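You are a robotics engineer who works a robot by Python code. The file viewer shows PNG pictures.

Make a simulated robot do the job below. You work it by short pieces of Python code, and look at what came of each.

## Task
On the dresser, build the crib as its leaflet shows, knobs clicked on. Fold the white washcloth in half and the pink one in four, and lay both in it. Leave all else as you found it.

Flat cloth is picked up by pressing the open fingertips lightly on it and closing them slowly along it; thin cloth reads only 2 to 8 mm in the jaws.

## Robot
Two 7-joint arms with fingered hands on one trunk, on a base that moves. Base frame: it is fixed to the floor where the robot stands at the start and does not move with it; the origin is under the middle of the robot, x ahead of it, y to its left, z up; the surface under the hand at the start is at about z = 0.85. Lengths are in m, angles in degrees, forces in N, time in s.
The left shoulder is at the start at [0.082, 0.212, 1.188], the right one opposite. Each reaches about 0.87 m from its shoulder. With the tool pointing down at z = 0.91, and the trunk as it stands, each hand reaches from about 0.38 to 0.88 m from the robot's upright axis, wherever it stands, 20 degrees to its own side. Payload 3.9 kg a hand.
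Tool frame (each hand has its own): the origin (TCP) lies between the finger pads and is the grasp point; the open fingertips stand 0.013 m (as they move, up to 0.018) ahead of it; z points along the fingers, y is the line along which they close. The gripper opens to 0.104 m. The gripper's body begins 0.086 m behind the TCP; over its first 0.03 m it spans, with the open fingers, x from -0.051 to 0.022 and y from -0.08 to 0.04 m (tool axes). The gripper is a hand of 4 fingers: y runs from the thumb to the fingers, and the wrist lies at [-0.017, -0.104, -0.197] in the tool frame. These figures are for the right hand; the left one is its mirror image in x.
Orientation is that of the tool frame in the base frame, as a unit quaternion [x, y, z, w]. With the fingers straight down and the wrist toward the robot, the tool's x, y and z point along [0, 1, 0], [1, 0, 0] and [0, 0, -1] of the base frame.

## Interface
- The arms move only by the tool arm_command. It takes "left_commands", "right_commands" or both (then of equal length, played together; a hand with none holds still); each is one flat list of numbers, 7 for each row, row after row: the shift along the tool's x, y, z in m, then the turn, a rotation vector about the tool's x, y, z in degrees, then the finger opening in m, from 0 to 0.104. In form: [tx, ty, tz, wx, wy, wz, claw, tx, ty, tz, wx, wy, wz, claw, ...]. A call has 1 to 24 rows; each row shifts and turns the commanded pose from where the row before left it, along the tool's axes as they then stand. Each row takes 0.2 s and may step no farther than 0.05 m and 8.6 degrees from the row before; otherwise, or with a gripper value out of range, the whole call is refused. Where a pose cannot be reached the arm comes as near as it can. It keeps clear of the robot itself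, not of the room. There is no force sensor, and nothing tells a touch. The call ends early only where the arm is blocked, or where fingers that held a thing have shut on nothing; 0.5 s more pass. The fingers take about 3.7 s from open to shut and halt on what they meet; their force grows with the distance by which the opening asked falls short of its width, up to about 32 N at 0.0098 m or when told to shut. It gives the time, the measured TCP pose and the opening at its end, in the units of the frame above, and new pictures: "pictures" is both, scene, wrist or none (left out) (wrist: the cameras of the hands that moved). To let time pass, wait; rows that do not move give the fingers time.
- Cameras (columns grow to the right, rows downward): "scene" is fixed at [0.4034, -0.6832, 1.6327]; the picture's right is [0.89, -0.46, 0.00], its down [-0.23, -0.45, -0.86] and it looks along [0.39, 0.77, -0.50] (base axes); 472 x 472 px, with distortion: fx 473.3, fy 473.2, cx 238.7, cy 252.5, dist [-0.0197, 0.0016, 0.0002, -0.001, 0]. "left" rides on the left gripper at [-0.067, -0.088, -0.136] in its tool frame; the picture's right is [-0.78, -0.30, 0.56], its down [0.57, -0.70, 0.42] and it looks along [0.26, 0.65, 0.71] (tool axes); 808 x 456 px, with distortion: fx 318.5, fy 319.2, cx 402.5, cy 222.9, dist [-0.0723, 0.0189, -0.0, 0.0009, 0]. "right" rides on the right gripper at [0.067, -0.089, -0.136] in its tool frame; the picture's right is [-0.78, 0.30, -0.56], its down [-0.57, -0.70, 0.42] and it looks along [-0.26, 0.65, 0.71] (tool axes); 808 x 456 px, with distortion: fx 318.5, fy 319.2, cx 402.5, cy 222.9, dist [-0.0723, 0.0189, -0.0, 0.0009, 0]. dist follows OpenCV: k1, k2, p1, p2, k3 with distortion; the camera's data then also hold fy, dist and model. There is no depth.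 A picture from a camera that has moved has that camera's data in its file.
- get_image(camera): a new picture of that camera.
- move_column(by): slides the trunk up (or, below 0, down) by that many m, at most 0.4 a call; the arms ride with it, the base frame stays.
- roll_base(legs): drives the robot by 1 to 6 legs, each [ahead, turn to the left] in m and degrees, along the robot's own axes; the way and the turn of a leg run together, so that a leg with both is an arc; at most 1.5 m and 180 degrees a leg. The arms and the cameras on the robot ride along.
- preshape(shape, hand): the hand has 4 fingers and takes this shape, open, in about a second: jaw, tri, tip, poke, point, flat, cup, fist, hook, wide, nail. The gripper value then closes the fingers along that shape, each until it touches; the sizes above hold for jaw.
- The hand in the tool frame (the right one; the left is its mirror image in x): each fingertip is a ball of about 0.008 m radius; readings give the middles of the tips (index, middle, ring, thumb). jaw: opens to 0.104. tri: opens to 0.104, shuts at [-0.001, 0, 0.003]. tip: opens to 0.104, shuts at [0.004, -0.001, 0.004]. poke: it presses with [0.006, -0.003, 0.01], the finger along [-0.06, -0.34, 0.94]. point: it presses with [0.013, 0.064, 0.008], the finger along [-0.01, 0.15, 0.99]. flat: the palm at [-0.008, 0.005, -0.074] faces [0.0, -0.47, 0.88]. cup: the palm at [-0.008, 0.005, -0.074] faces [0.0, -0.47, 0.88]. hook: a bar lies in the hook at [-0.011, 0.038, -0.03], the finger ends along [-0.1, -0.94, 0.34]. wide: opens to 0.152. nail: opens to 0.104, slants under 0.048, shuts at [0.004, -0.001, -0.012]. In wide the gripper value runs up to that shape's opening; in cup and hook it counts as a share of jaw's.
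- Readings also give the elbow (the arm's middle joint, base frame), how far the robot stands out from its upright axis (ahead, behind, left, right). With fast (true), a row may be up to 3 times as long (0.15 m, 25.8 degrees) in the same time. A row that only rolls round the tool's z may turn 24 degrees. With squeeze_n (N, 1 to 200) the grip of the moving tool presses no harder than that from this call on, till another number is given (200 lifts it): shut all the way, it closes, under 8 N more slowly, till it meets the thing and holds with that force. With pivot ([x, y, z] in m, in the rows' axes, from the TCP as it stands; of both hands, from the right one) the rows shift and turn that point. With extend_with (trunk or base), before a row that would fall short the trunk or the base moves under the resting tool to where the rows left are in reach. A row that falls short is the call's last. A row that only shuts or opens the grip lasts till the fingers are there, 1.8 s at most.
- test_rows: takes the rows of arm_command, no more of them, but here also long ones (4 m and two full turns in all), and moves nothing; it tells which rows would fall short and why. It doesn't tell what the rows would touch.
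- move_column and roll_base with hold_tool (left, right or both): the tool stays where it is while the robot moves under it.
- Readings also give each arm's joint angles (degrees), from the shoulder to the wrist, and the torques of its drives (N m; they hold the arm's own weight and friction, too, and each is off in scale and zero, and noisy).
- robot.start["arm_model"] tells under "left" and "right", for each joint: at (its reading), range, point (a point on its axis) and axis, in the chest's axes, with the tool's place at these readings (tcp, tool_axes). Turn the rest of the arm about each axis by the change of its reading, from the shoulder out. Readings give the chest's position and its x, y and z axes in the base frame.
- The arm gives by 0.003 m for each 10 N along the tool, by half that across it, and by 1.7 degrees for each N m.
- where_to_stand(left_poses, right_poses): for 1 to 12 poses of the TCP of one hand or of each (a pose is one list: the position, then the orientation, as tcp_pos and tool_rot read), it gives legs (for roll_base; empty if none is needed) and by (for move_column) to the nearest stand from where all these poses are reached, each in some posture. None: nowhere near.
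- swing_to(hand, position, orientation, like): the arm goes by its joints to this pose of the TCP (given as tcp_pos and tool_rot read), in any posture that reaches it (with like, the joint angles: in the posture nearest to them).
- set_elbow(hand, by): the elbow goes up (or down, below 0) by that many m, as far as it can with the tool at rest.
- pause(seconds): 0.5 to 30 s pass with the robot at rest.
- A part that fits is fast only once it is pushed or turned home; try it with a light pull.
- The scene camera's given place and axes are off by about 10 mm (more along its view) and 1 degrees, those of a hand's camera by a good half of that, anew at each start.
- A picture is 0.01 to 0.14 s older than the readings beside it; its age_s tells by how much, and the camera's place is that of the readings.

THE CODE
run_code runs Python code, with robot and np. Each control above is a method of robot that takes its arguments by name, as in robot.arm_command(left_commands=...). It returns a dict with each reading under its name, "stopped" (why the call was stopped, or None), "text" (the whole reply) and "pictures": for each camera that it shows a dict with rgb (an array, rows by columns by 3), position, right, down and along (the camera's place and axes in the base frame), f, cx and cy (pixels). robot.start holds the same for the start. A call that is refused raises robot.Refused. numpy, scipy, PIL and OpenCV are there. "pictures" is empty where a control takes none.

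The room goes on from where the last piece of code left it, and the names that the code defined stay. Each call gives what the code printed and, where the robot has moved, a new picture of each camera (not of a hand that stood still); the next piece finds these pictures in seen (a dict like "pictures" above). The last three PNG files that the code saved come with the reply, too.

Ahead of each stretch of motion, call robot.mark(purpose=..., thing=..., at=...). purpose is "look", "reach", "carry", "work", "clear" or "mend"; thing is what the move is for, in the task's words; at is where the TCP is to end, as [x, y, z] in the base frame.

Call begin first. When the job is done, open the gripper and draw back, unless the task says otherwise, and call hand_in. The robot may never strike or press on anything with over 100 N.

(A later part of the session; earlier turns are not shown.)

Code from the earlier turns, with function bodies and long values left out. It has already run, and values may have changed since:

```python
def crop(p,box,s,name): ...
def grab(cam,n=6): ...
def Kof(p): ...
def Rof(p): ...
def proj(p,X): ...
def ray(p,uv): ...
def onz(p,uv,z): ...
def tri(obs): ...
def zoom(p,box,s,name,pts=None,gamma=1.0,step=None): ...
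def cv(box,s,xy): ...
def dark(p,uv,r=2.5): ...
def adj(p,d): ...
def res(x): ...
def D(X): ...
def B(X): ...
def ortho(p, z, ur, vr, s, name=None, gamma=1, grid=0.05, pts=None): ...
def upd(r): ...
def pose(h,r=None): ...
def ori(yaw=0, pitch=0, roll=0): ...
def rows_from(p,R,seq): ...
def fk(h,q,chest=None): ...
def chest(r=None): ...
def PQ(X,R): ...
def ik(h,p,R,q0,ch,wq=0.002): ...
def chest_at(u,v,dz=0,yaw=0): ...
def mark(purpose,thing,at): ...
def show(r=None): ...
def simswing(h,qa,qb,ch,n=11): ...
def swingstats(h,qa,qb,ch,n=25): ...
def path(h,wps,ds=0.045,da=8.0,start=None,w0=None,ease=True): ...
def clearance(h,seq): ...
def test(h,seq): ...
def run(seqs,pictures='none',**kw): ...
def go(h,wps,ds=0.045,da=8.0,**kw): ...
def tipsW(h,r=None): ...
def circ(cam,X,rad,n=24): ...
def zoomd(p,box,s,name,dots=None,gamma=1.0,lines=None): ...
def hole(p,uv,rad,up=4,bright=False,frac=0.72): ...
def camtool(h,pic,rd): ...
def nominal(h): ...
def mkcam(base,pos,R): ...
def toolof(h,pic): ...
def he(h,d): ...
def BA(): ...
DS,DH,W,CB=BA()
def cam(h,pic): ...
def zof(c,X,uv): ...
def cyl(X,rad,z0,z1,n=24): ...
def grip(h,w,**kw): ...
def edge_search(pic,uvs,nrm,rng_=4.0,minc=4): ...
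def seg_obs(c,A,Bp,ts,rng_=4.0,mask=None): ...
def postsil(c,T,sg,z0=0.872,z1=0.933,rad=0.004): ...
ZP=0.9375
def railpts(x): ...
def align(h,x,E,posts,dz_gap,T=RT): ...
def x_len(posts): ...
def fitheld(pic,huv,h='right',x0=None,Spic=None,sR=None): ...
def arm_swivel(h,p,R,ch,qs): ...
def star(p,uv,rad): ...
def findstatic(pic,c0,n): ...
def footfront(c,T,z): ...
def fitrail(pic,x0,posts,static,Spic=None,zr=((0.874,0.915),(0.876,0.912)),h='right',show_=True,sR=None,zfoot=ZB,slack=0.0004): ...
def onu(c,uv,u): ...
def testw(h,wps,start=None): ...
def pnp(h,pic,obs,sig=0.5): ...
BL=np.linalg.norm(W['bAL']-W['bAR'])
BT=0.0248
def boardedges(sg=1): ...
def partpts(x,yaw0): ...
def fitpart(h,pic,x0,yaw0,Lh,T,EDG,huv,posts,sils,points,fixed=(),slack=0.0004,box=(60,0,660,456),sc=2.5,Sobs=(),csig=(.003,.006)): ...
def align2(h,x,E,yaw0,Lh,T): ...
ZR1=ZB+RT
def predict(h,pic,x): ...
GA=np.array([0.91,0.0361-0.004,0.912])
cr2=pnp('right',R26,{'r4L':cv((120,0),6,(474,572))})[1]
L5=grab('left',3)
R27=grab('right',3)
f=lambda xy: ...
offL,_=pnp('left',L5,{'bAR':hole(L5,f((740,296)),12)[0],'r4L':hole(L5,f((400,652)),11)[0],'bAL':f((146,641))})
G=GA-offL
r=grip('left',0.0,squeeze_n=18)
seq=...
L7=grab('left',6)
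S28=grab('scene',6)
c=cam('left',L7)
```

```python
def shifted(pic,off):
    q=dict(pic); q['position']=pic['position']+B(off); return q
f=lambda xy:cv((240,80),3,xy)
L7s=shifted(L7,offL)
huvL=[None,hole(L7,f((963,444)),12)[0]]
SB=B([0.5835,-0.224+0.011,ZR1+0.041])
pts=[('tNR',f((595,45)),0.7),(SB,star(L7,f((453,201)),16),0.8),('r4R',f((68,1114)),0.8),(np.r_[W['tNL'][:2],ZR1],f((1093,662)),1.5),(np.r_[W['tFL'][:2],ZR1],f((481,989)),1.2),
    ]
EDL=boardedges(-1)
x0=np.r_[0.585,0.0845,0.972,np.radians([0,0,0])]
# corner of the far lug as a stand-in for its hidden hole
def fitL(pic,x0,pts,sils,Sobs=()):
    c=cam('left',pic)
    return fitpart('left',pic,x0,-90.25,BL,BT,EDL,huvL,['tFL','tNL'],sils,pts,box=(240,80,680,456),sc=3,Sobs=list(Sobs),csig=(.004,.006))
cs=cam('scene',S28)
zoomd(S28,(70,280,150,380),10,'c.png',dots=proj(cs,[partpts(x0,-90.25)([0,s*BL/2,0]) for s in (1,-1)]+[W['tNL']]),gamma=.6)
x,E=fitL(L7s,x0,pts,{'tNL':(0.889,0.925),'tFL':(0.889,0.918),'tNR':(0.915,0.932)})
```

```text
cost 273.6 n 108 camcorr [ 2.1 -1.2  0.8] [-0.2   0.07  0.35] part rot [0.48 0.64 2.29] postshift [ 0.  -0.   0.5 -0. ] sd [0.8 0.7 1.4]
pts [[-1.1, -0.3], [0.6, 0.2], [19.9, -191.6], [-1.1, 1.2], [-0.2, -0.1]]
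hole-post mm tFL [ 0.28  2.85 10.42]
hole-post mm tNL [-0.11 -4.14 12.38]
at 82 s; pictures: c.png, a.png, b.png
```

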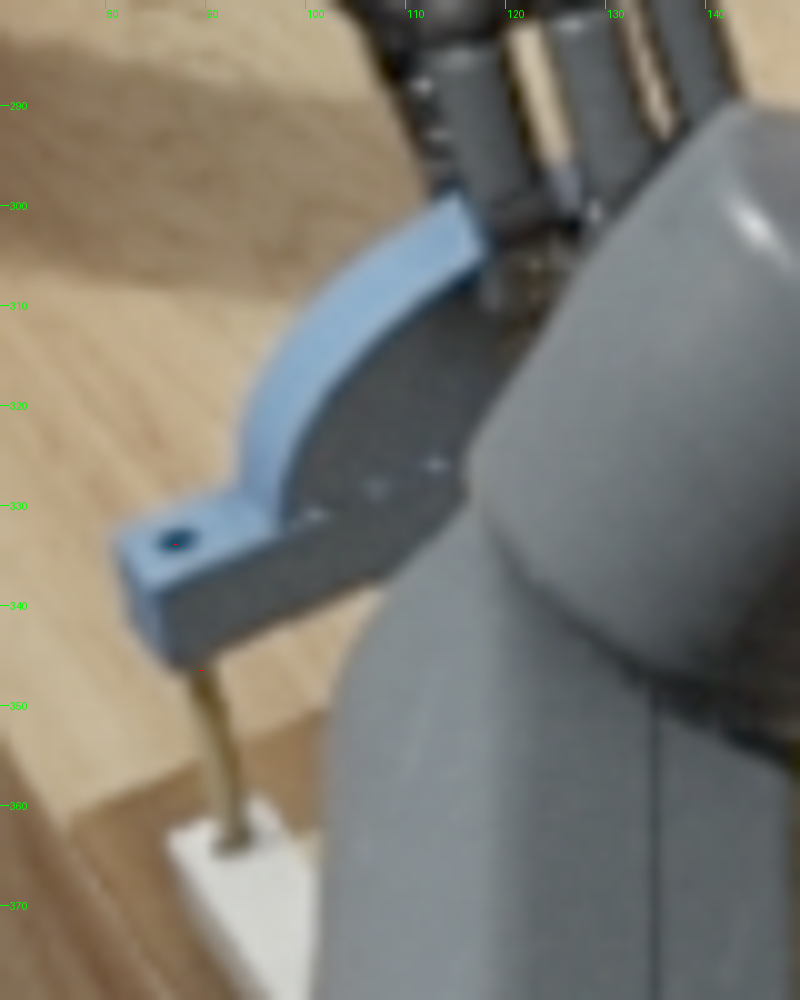

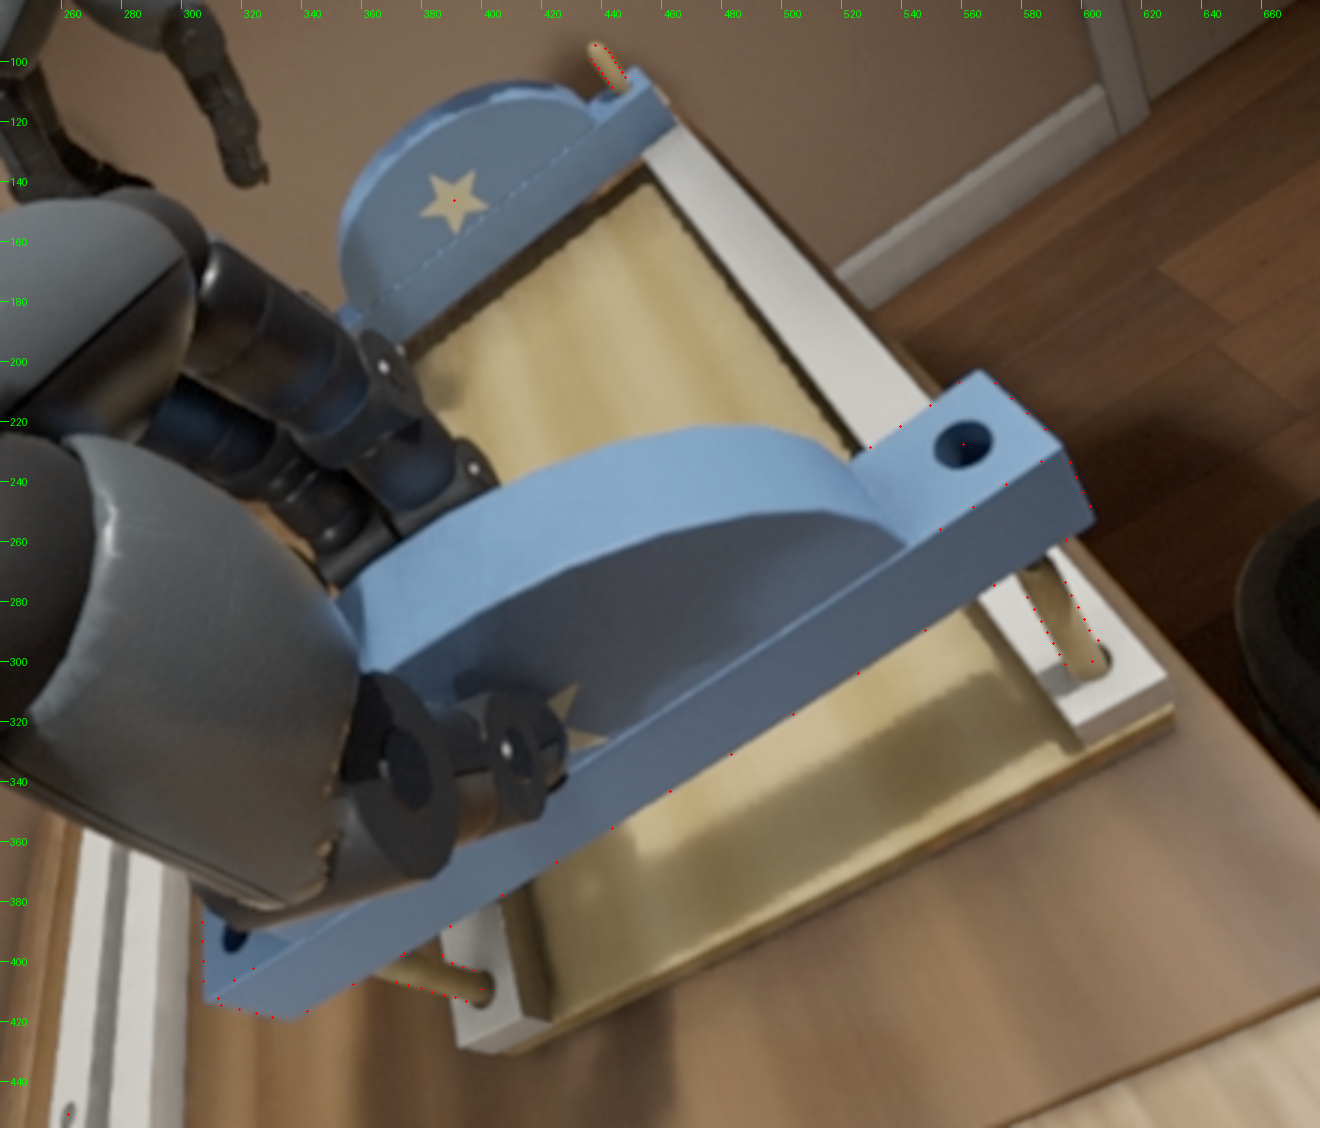

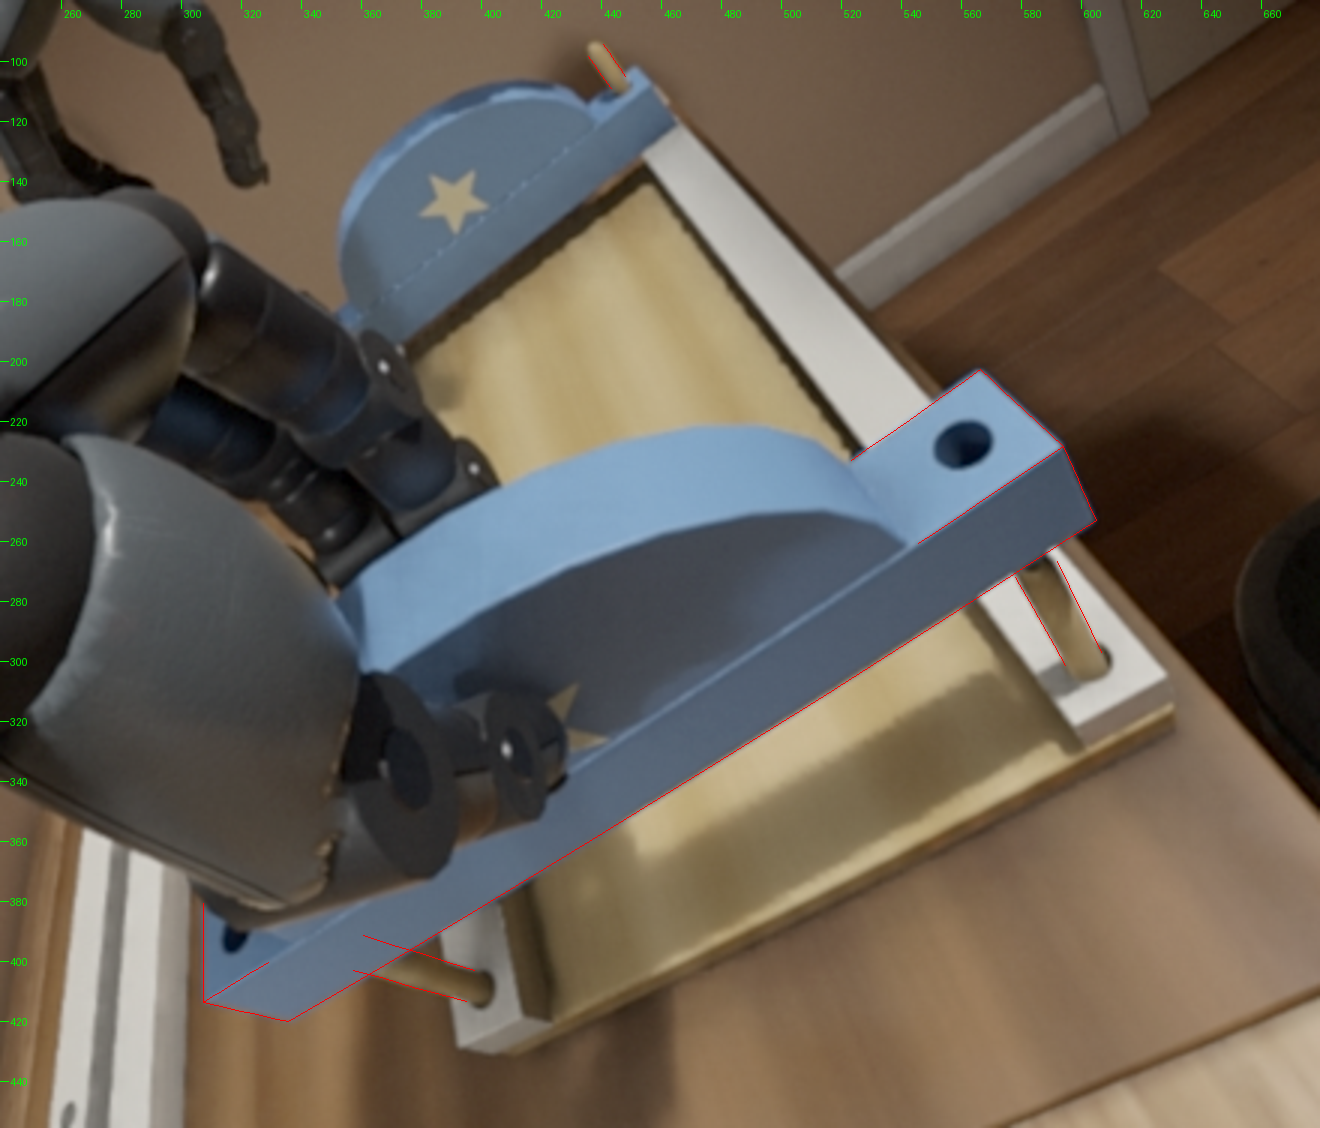

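```python
pts[2]=('r4L',f((68,1114)),0.8)
sN=dark(S28,cv((70,280),10,(176,541)),2.5)
x,E=fitL(L7s,x[:6],pts,{'tNL':(0.889,0.925),'tFL':(0.889,0.918),'tNR':(0.915,0.932)},[(cs,[0,-BL/2,0],sN,0.25)])
Xa,Ra=align2('left',x,E,-90.25,BL,BT); print(Xa)
go('left',[(Xa+[0,0,0.004],Ra,0)],ds=0.005,da=2.5)
L8=grab('left',6); S29=grab('scene',6); L8s=shifted(L8,offL); cp=adj(cam('left',L8s),x[6:12])
zoomd(L8,(240,60,680,456),3,'c.png',dots=proj(cp,[np.r_[W[n][:2],z] for n in ('tNR','tFR','tNL','tFL') for z in (ZR1,ZP)]+[SB,W['r4L']]),gamma=.7)
```

```text
cost 10.2 n 110 camcorr [ 0.3 -1.2  1.5] [-0.1  -0.19  0.49] part rot [0.43 0.55 2.32] postshift [ 0.1  0.2 -0.  -0. ] sd [0.4 0.6 0.7]
pts [[-1.0, -0.2], [0.9, 0.3], [-0.1, 0.7], [-1.8, 1.6], [0.2, -0.4]]
hole-post mm tFL [-0.61  3.19 11.76]
hole-post mm tNL [-0.31 -3.76 13.45]
[0.58310095 0.08227821 0.99540038]
left at [0.5827 0.0817 0.999 ] err mm [-0.4 -0.6 -0.4] deg [-0.15  0.17 -0.01] w 0.0165 q [30.8, 61.2, -39.1, 119.0, 98.9, -60.0, -47.3] elb [0.33 0.44 1.19] t 82.9
at 83 s; pictures: scene, left, a.png, b.png, c.png
```

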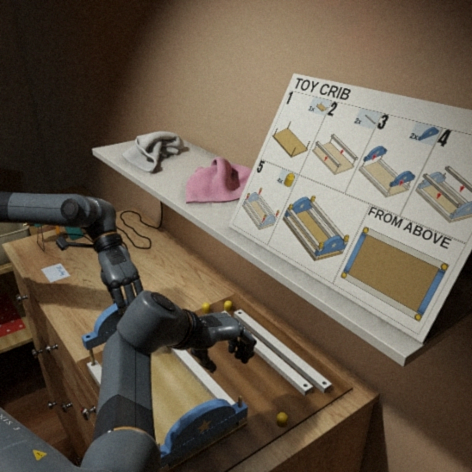

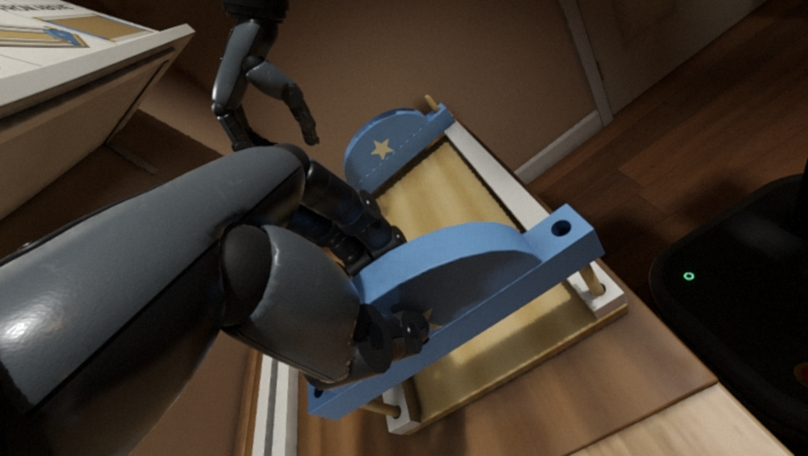

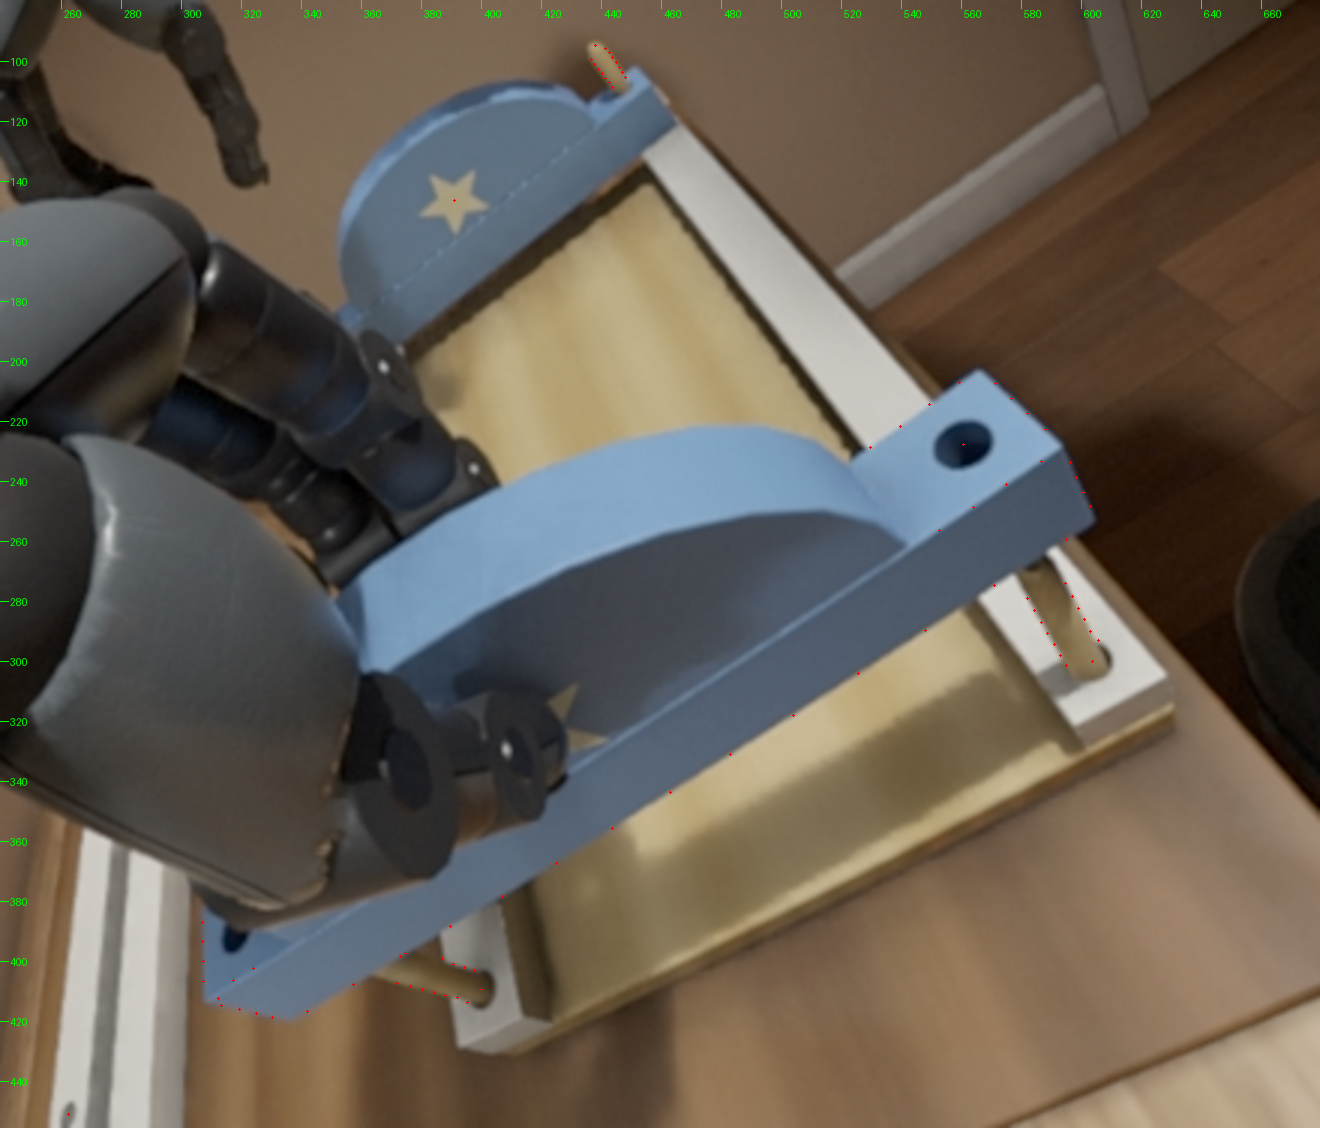

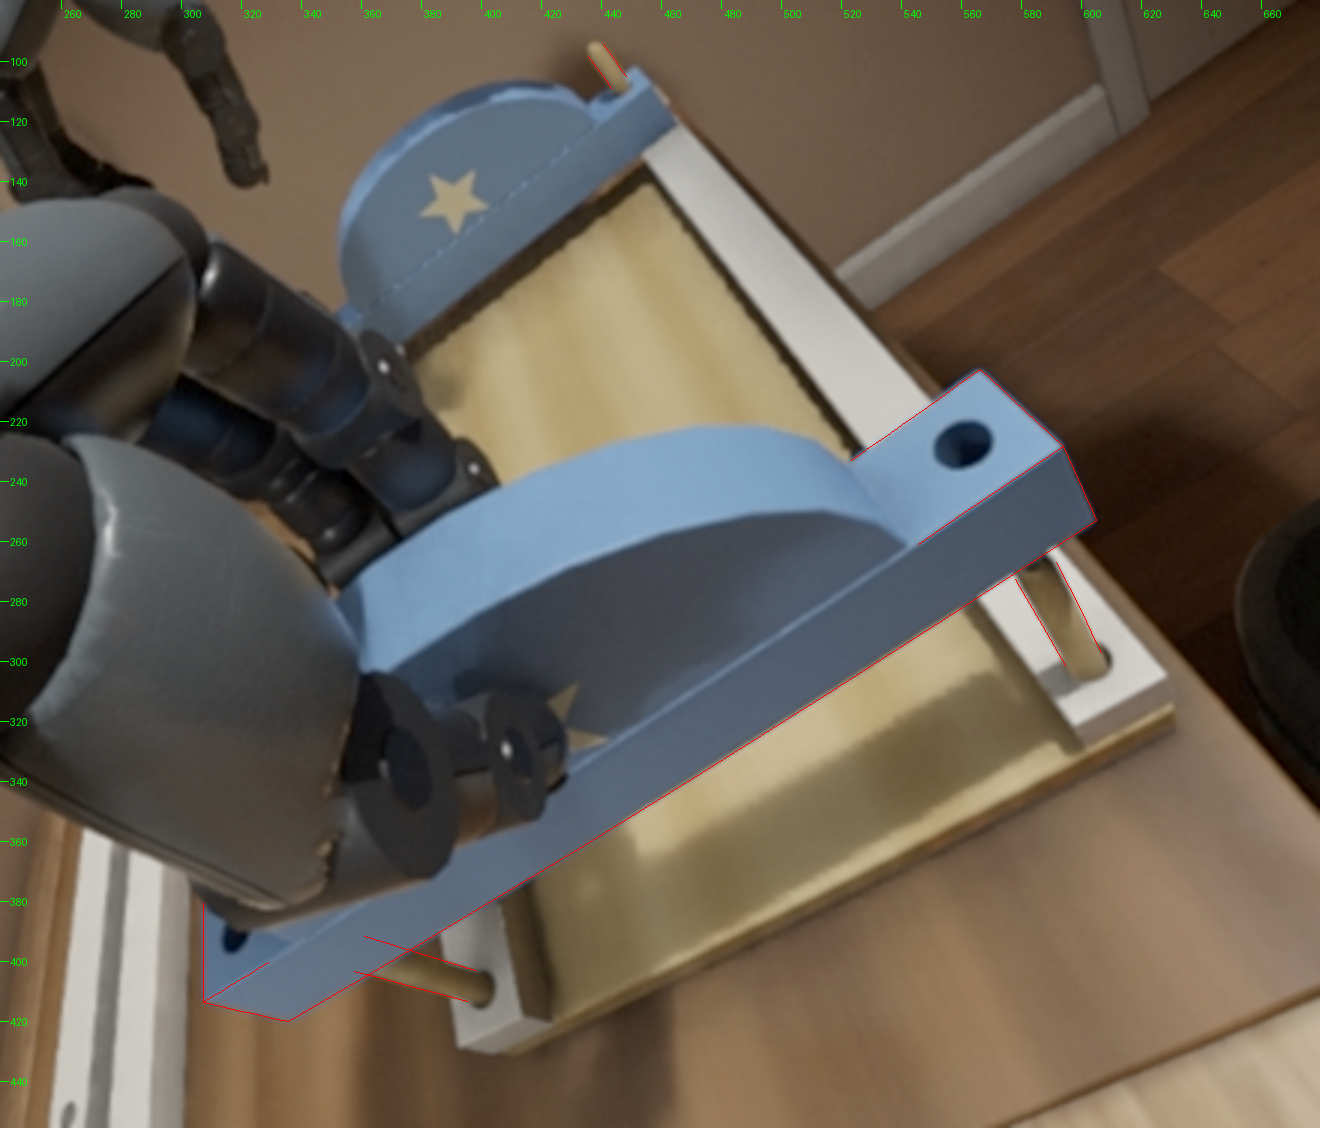

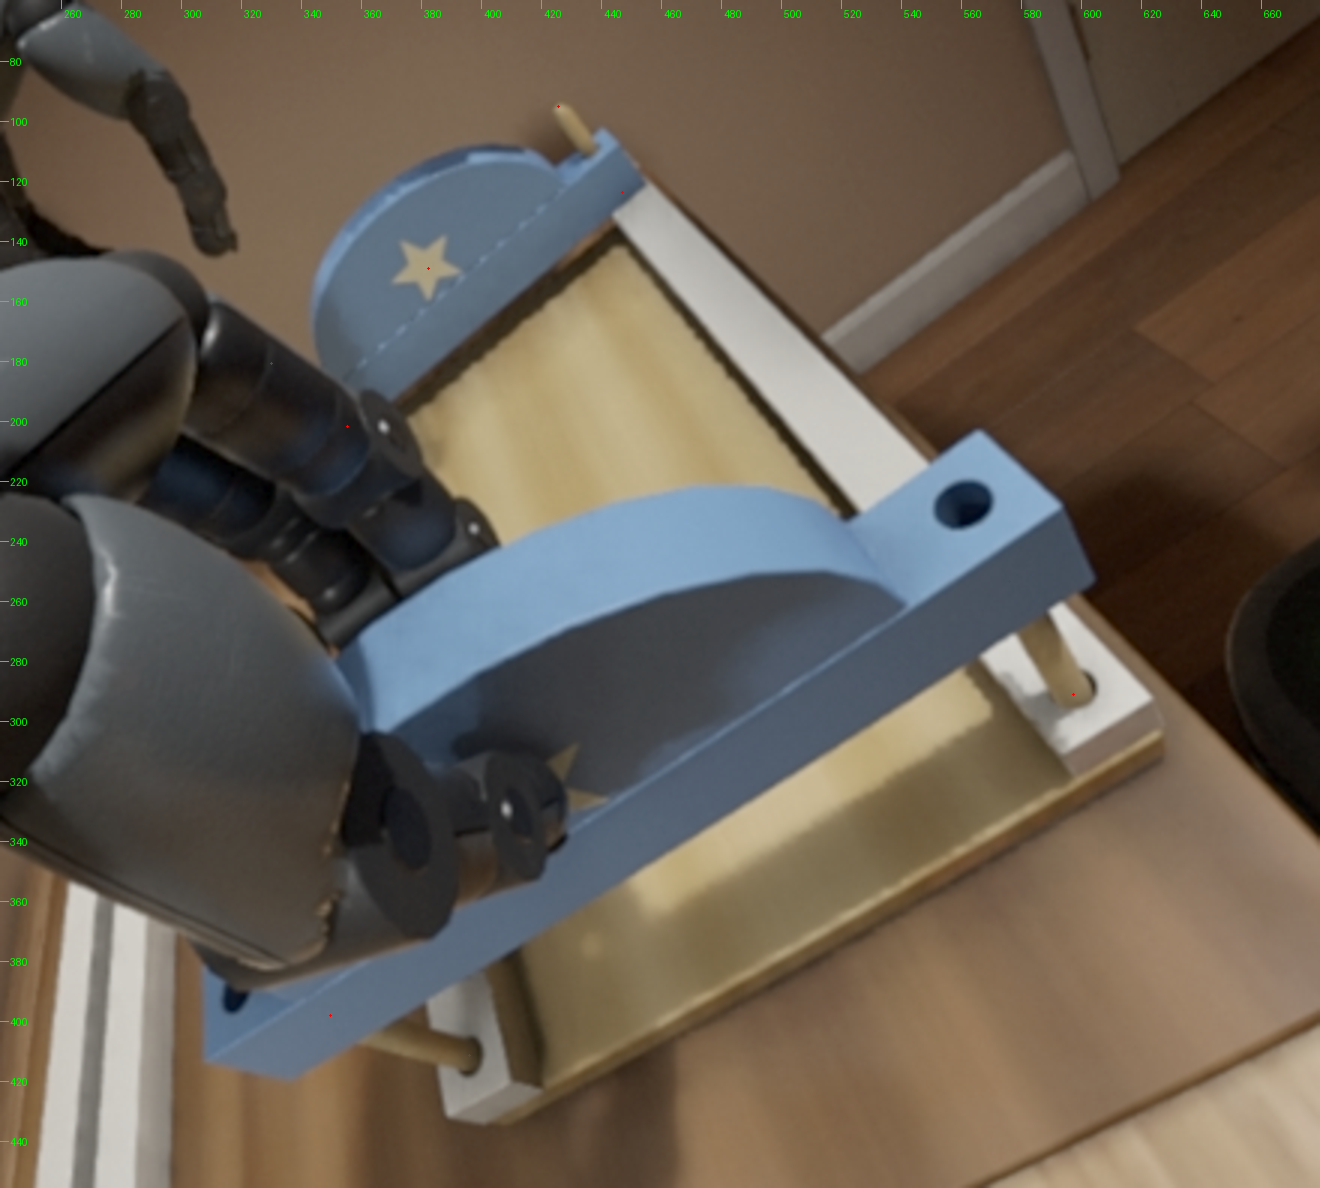

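```python
go('left',[(Xa+[0,0,-0.022],Ra,0)],ds=0.005)
L9=grab('left',3); zoom(L9,(280,180,680,456),3,'a.png',gamma=.7)
```

```text
left at [0.5827 0.0818 0.973 ] err mm [-0.4 -0.5 -0.4] deg [-0.14  0.28 -0.13] w 0.0165 q [30.2, 60.1, -41.8, 116.9, 97.8, -58.0, -49.7] elb [0.33 0.44 1.18] t 84.3
at 84 s; pictures: scene, left, a.png
```

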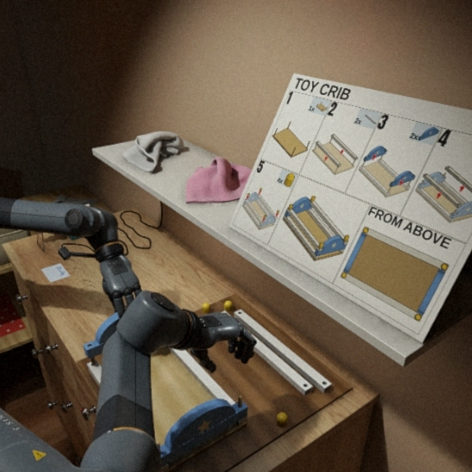

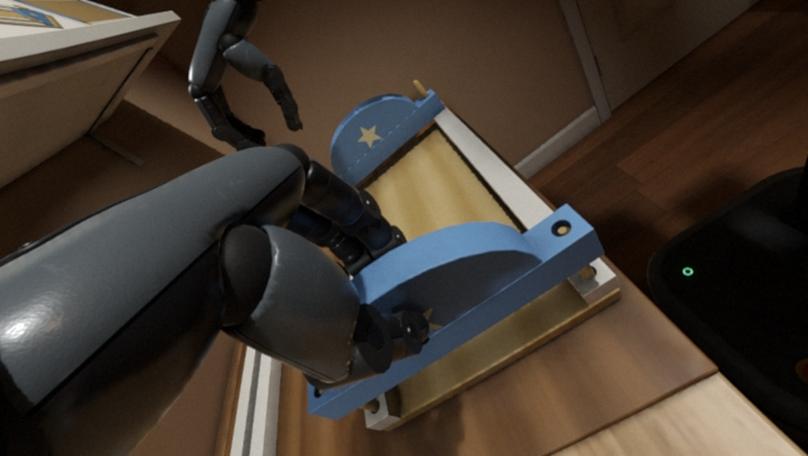

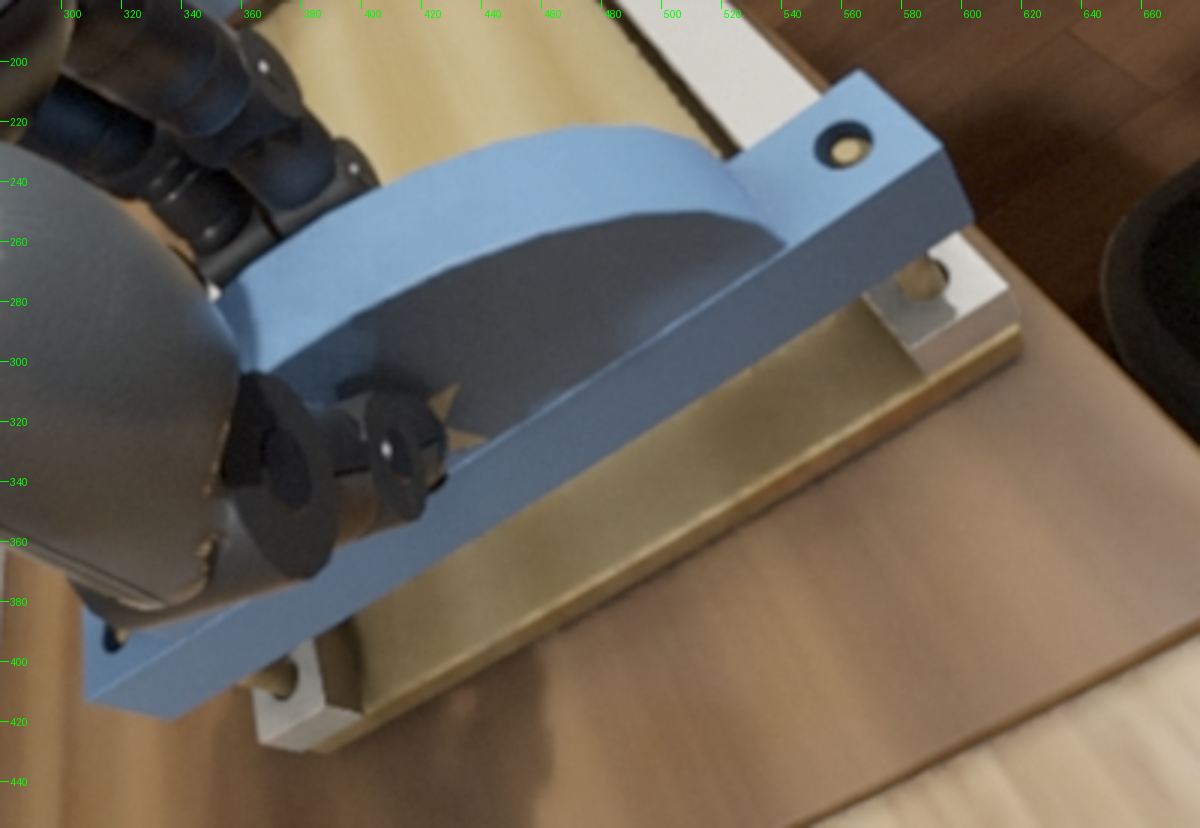

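```python
go('left',[(Xa+[0,0.0003,-0.0525],Ra,0)],ds=0.011)
mark('clear','left end board',[0.68,0.22,1.01])
grip('left',0.036)
L10=grab('left',2); zoom(L10,(280,180,680,456),2,'b.png',gamma=.7)
W['r3L']=B([0.843,0.0728,0.8717]); W['r3R']=B([0.8413,-0.2358,0.8717])
sl=path('left',[(Xa+[0,0,-0.005],Ra,0.036),([0.60,0.11,1.025],ori(-80,8),0.036),([0.68,0.22,1.01],ori(-60,5),0.036)],ds=0.03,da=6)
sr=path('right',[([0.76,-0.115,0.945],ori(0,6),0.033),([0.836,-0.0805,0.897],ori(-0.3,0),0.033)],ds=0.028)
print(test('left',sl),test('right',sr),clearance('left',sl),clearance('right',sr))
mark('reach','third crib rail',[0.836,-0.0805,0.8815])
run({'left':sl,'right':sr})
R30=grab('right',4); c=cam('right',R30)
zoomd(c,(0,0,808,456),1.8,'a.png',dots=proj(c,[W[n] for n in ('r3L','r3R','r4L','r4R','k2','k3')]),gamma=.7)
```

```text
left at [0.5826 0.0817 0.9446] err mm [-0.5 -0.9  1.7] deg [-0.28  0.06 -0.11] w 0.0168 q [28.8, 58.0, -43.7, 114.1, 96.0, -56.6, -52.5] elb [0.33 0.43 1.17] t 85.3
left at [0.5825 0.0822 0.9421] err mm [-0.6 -0.4 -0.8] deg [-0.15  0.16 -0.12] w 0.0354 q [28.7, 58.0, -43.8, 114.1, 95.9, -56.5, -52.6] elb [0.33 0.43 1.17] t 86.6
every row is in reach every row is in reach 0.029 0.04
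left at [0.6805 0.2192 1.0095] err mm [ 0.5 -0.8 -0.5] deg [ 0.02 -0.12  0.06] w 0.0354 q [28.9, 71.2, -34.3, 109.3, 93.6, -51.3, -29.6] elb [0.31 0.47 1.23] t 89.6
right at [ 0.8362 -0.0808  0.8961] err mm [ 0.2 -0.3 -0.9] deg [0.01 0.16 0.16] w 0.0333 q [56.2, 26.6, -70.7, 64.7, 31.2, -52.5, 65.3] elb [ 0.45 -0.3   1.17] t 89.6
at 90 s; pictures: scene, right, left, b.png, a.png
```

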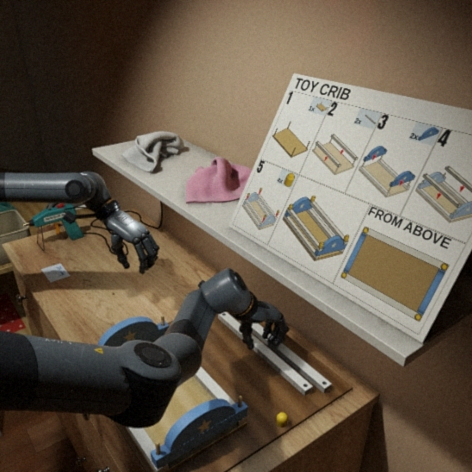

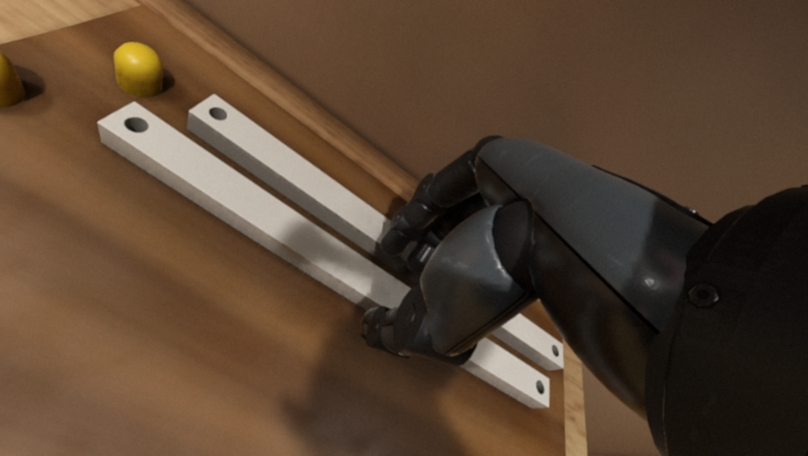

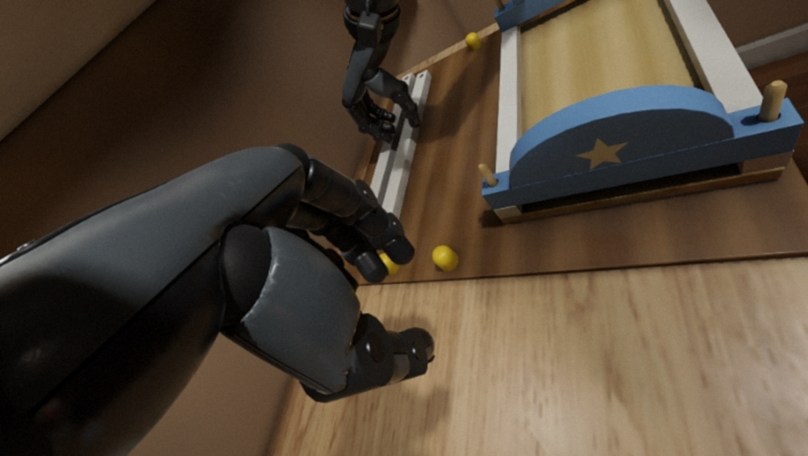

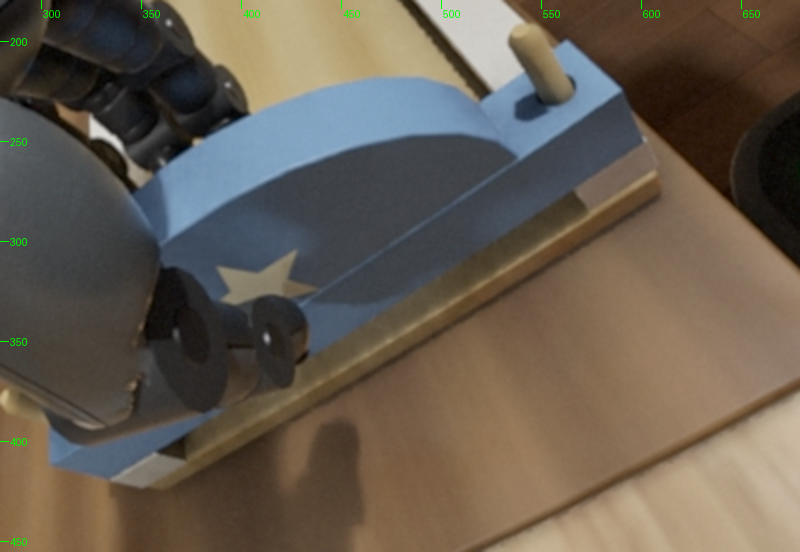

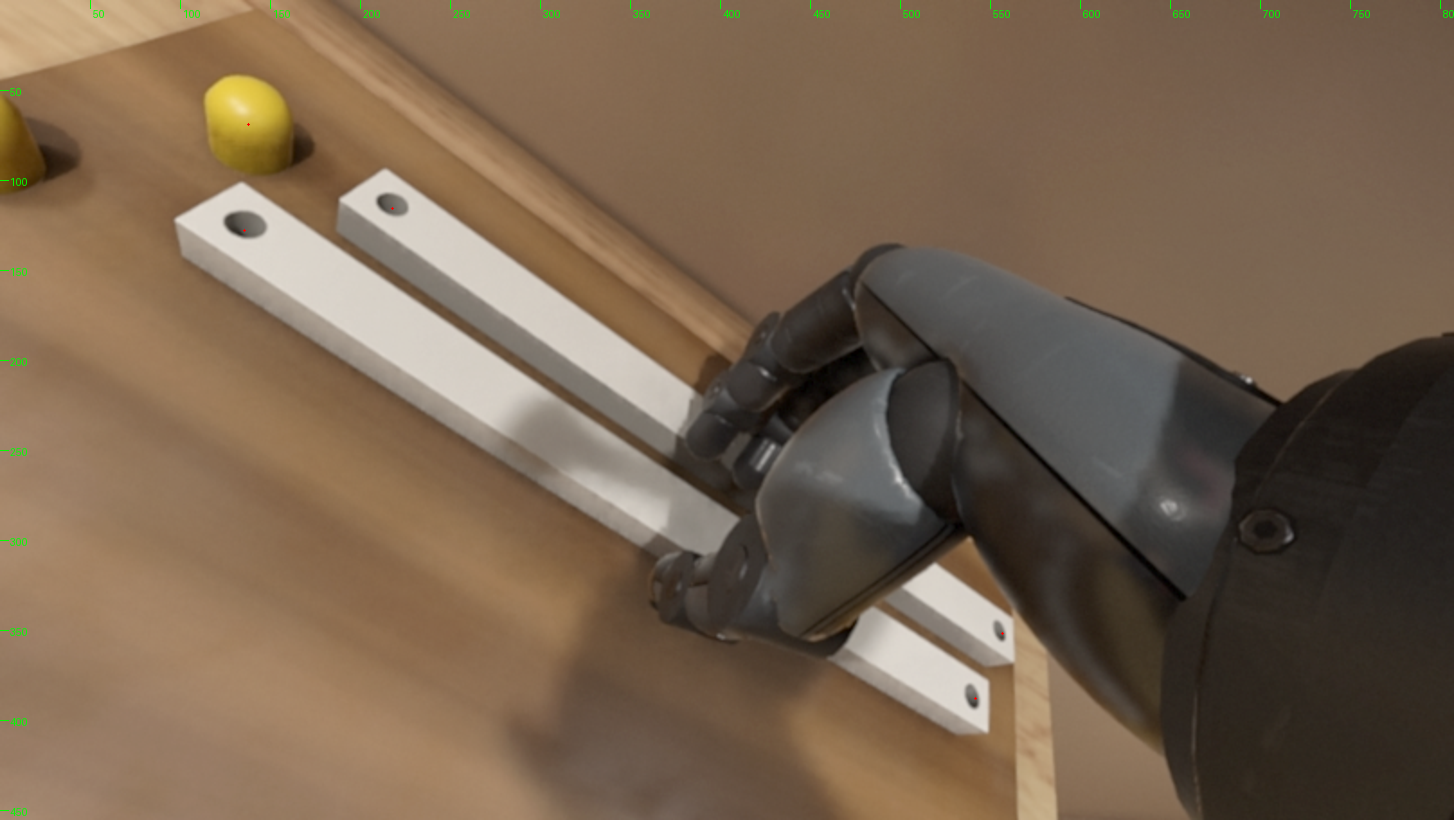

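```python
off,_=pnp('right',R30,{n:hole(R30,hole(R30,uv,r_)[0],r_)[0] for n,uv,r_ in (('r3L',(136,124),15),('r4L',(217,113),11),('r3R',(540,386),8),('r4R',(555,350),7))})
H=np.array([0.8593-0.0238,-0.0805,0.8818])-off; print(H)
mark('work','third crib rail',H+[-0.03,0,0])
go('right',[(H,ori(-0.3),0.033)],ds=0.008)
go('right',[(H+[-0.031,0,0],ori(-0.3),0.033)],ds=0.007)
R31=grab('right',3); c=cam('right',R31)
zoom(R31,(60,0,660,456),2,'a.png')
```

```text
true-told at TCP (dresser mm) [-0.8 -1.1  0.2] deg [-0.17 -0.04  0.24] res [-0.1  0.2  0.1 -0.2 -0.  -0.3  0.1  0.2]
[ 0.83628551 -0.07938786  0.88162327]
right at [ 0.8363 -0.0795  0.881 ] err mm [ 0.1 -0.1 -0.6] deg [-0.07  0.09  0.16] w 0.033 q [55.6, 24.9, -71.2, 61.8, 30.3, -50.7, 65.5] elb [ 0.45 -0.29  1.16] t 90.3
right at [ 0.8049 -0.0798  0.8817] err mm [-0.4 -0.4  0.1] deg [0.01 0.16 0.16] w 0.0333 q [51.6, 29.6, -70.4, 72.6, 26.0, -54.9, 69.4] elb [ 0.44 -0.31  1.16] t 92.5
at 92 s; pictures: scene, right, a.png
```

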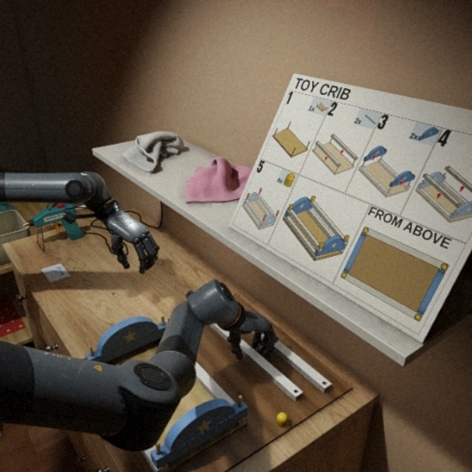

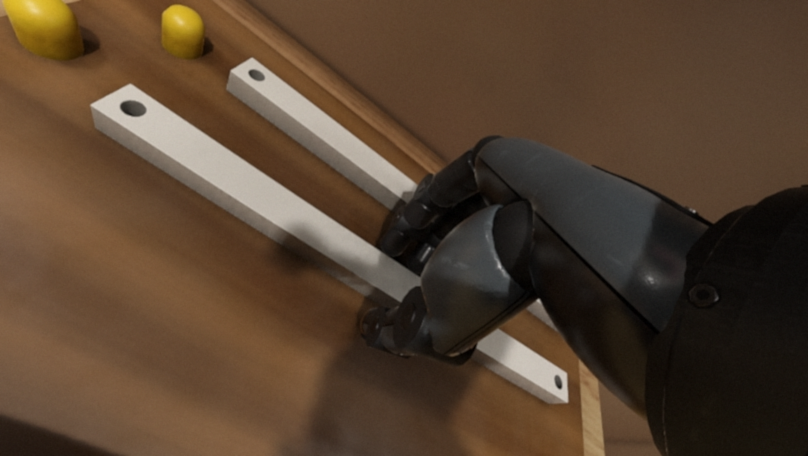

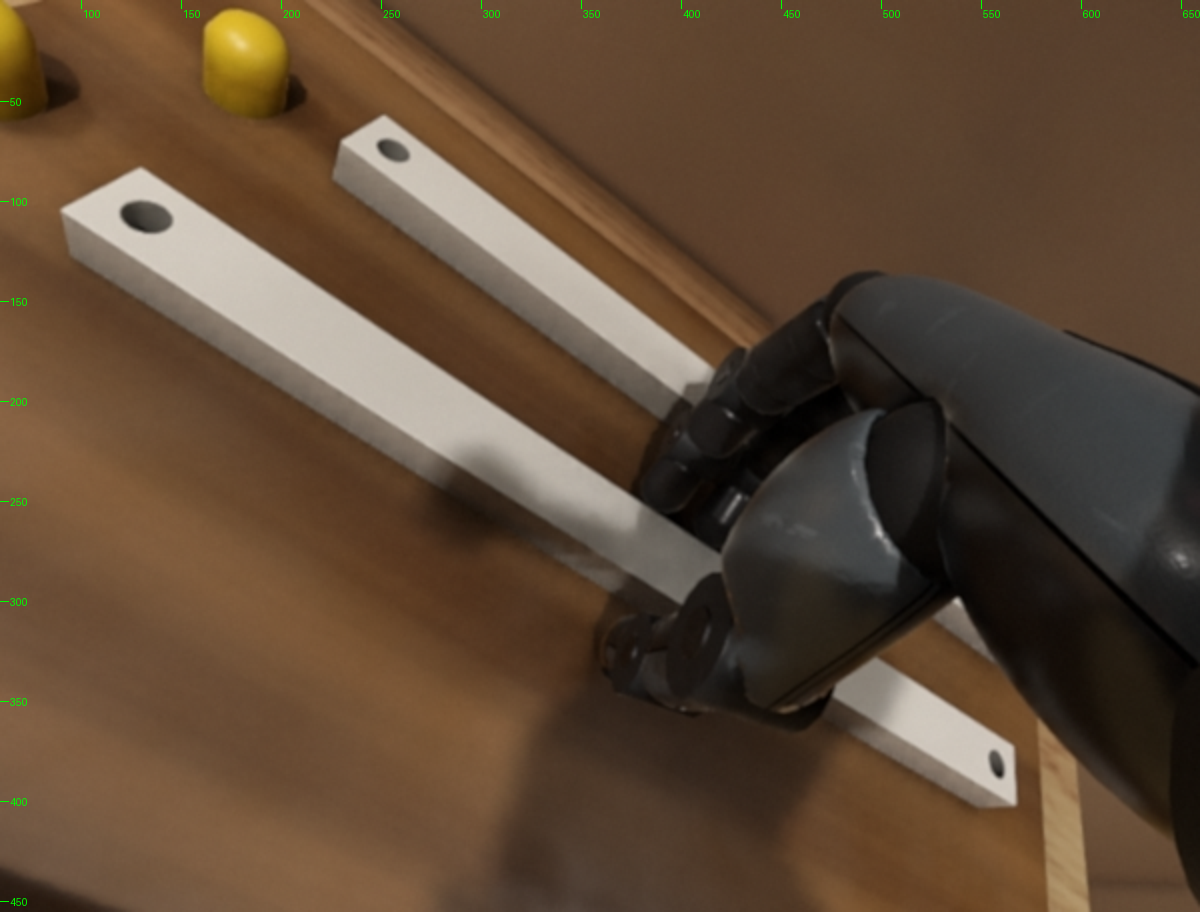

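```python
c=cam('right',shifted(R31,off))
a=D(onz(c,hole(R31,(132,107),15)[0],.8717)); b=D(onz(c,hole(R31,(558,381),9)[0],.8717)); m=(a+b)/2; yw=np.degrees(np.arctan2((a-b)[1],(a-b)[0]))-90; print(a,b,m,yw)
G=np.array([m[0]+0.0012,m[1]+0.004,0.8715])-off
mark('reach','third crib rail',G)
go('right',[(G+[0,0,0.009],ori(yw),0.031),(G,ori(yw),0.031)],ds=0.009)
r=grip('right',0.0,squeeze_n=15); print(r['right_fingertips'])
R32=grab('right',3); xh=fitheld(R32,[(130,103),(575,398)])
seq=path('right',[(G+[-0.002,0,0.028],ori(yw),0),([0.76,-0.072,0.955],ori(0),0),([0.69,-0.068,0.987],ori(0),0),([0.54,-0.066,0.985],ori(0.1),0),([0.4978,-0.066,0.961],ori(0.2),0)],ds=0.035)
print(test('right',seq),clearance('right',seq))
```

```text
[0.81039807 0.0732307  0.8717    ] [ 0.81225514 -0.23587799  0.8717    ] [ 0.81132661 -0.08132364  0.8717    ] 0.3442195085951738
right at [ 0.8124 -0.076   0.8715] err mm [-0.9  0.2  0.2] deg [-0.07  0.09 -0.08] w 0.0312 q [52.8, 27.5, -72.0, 68.1, 26.9, -52.1, 69.0] elb [ 0.44 -0.3   1.16] t 93.5
right at [ 0.8124 -0.076   0.8715] err mm [-0.9  0.2  0.2] deg [0.01 0.16 0.09] w 0.0153 q [52.9, 27.5, -72.0, 68.2, 27.0, -52.1, 69.0] elb [ 0.44 -0.3   1.16] t 94.8
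[[0.0081, 0.0134, 0.0033], [-0.0112, 0.0154, 0.0047], [-0.0312, 0.0155, 0.0013], [-0.0006, -0.0189, 0.0033]]
cost 1.5 centre [ 0.8117 -0.0804  0.8719] rel tcp [-0.0007 -0.0043  0.0004] rot [0.14 0.06 0.09]
every row is in reach 0.023
at 95 s; pictures: scene, right, a.png
```

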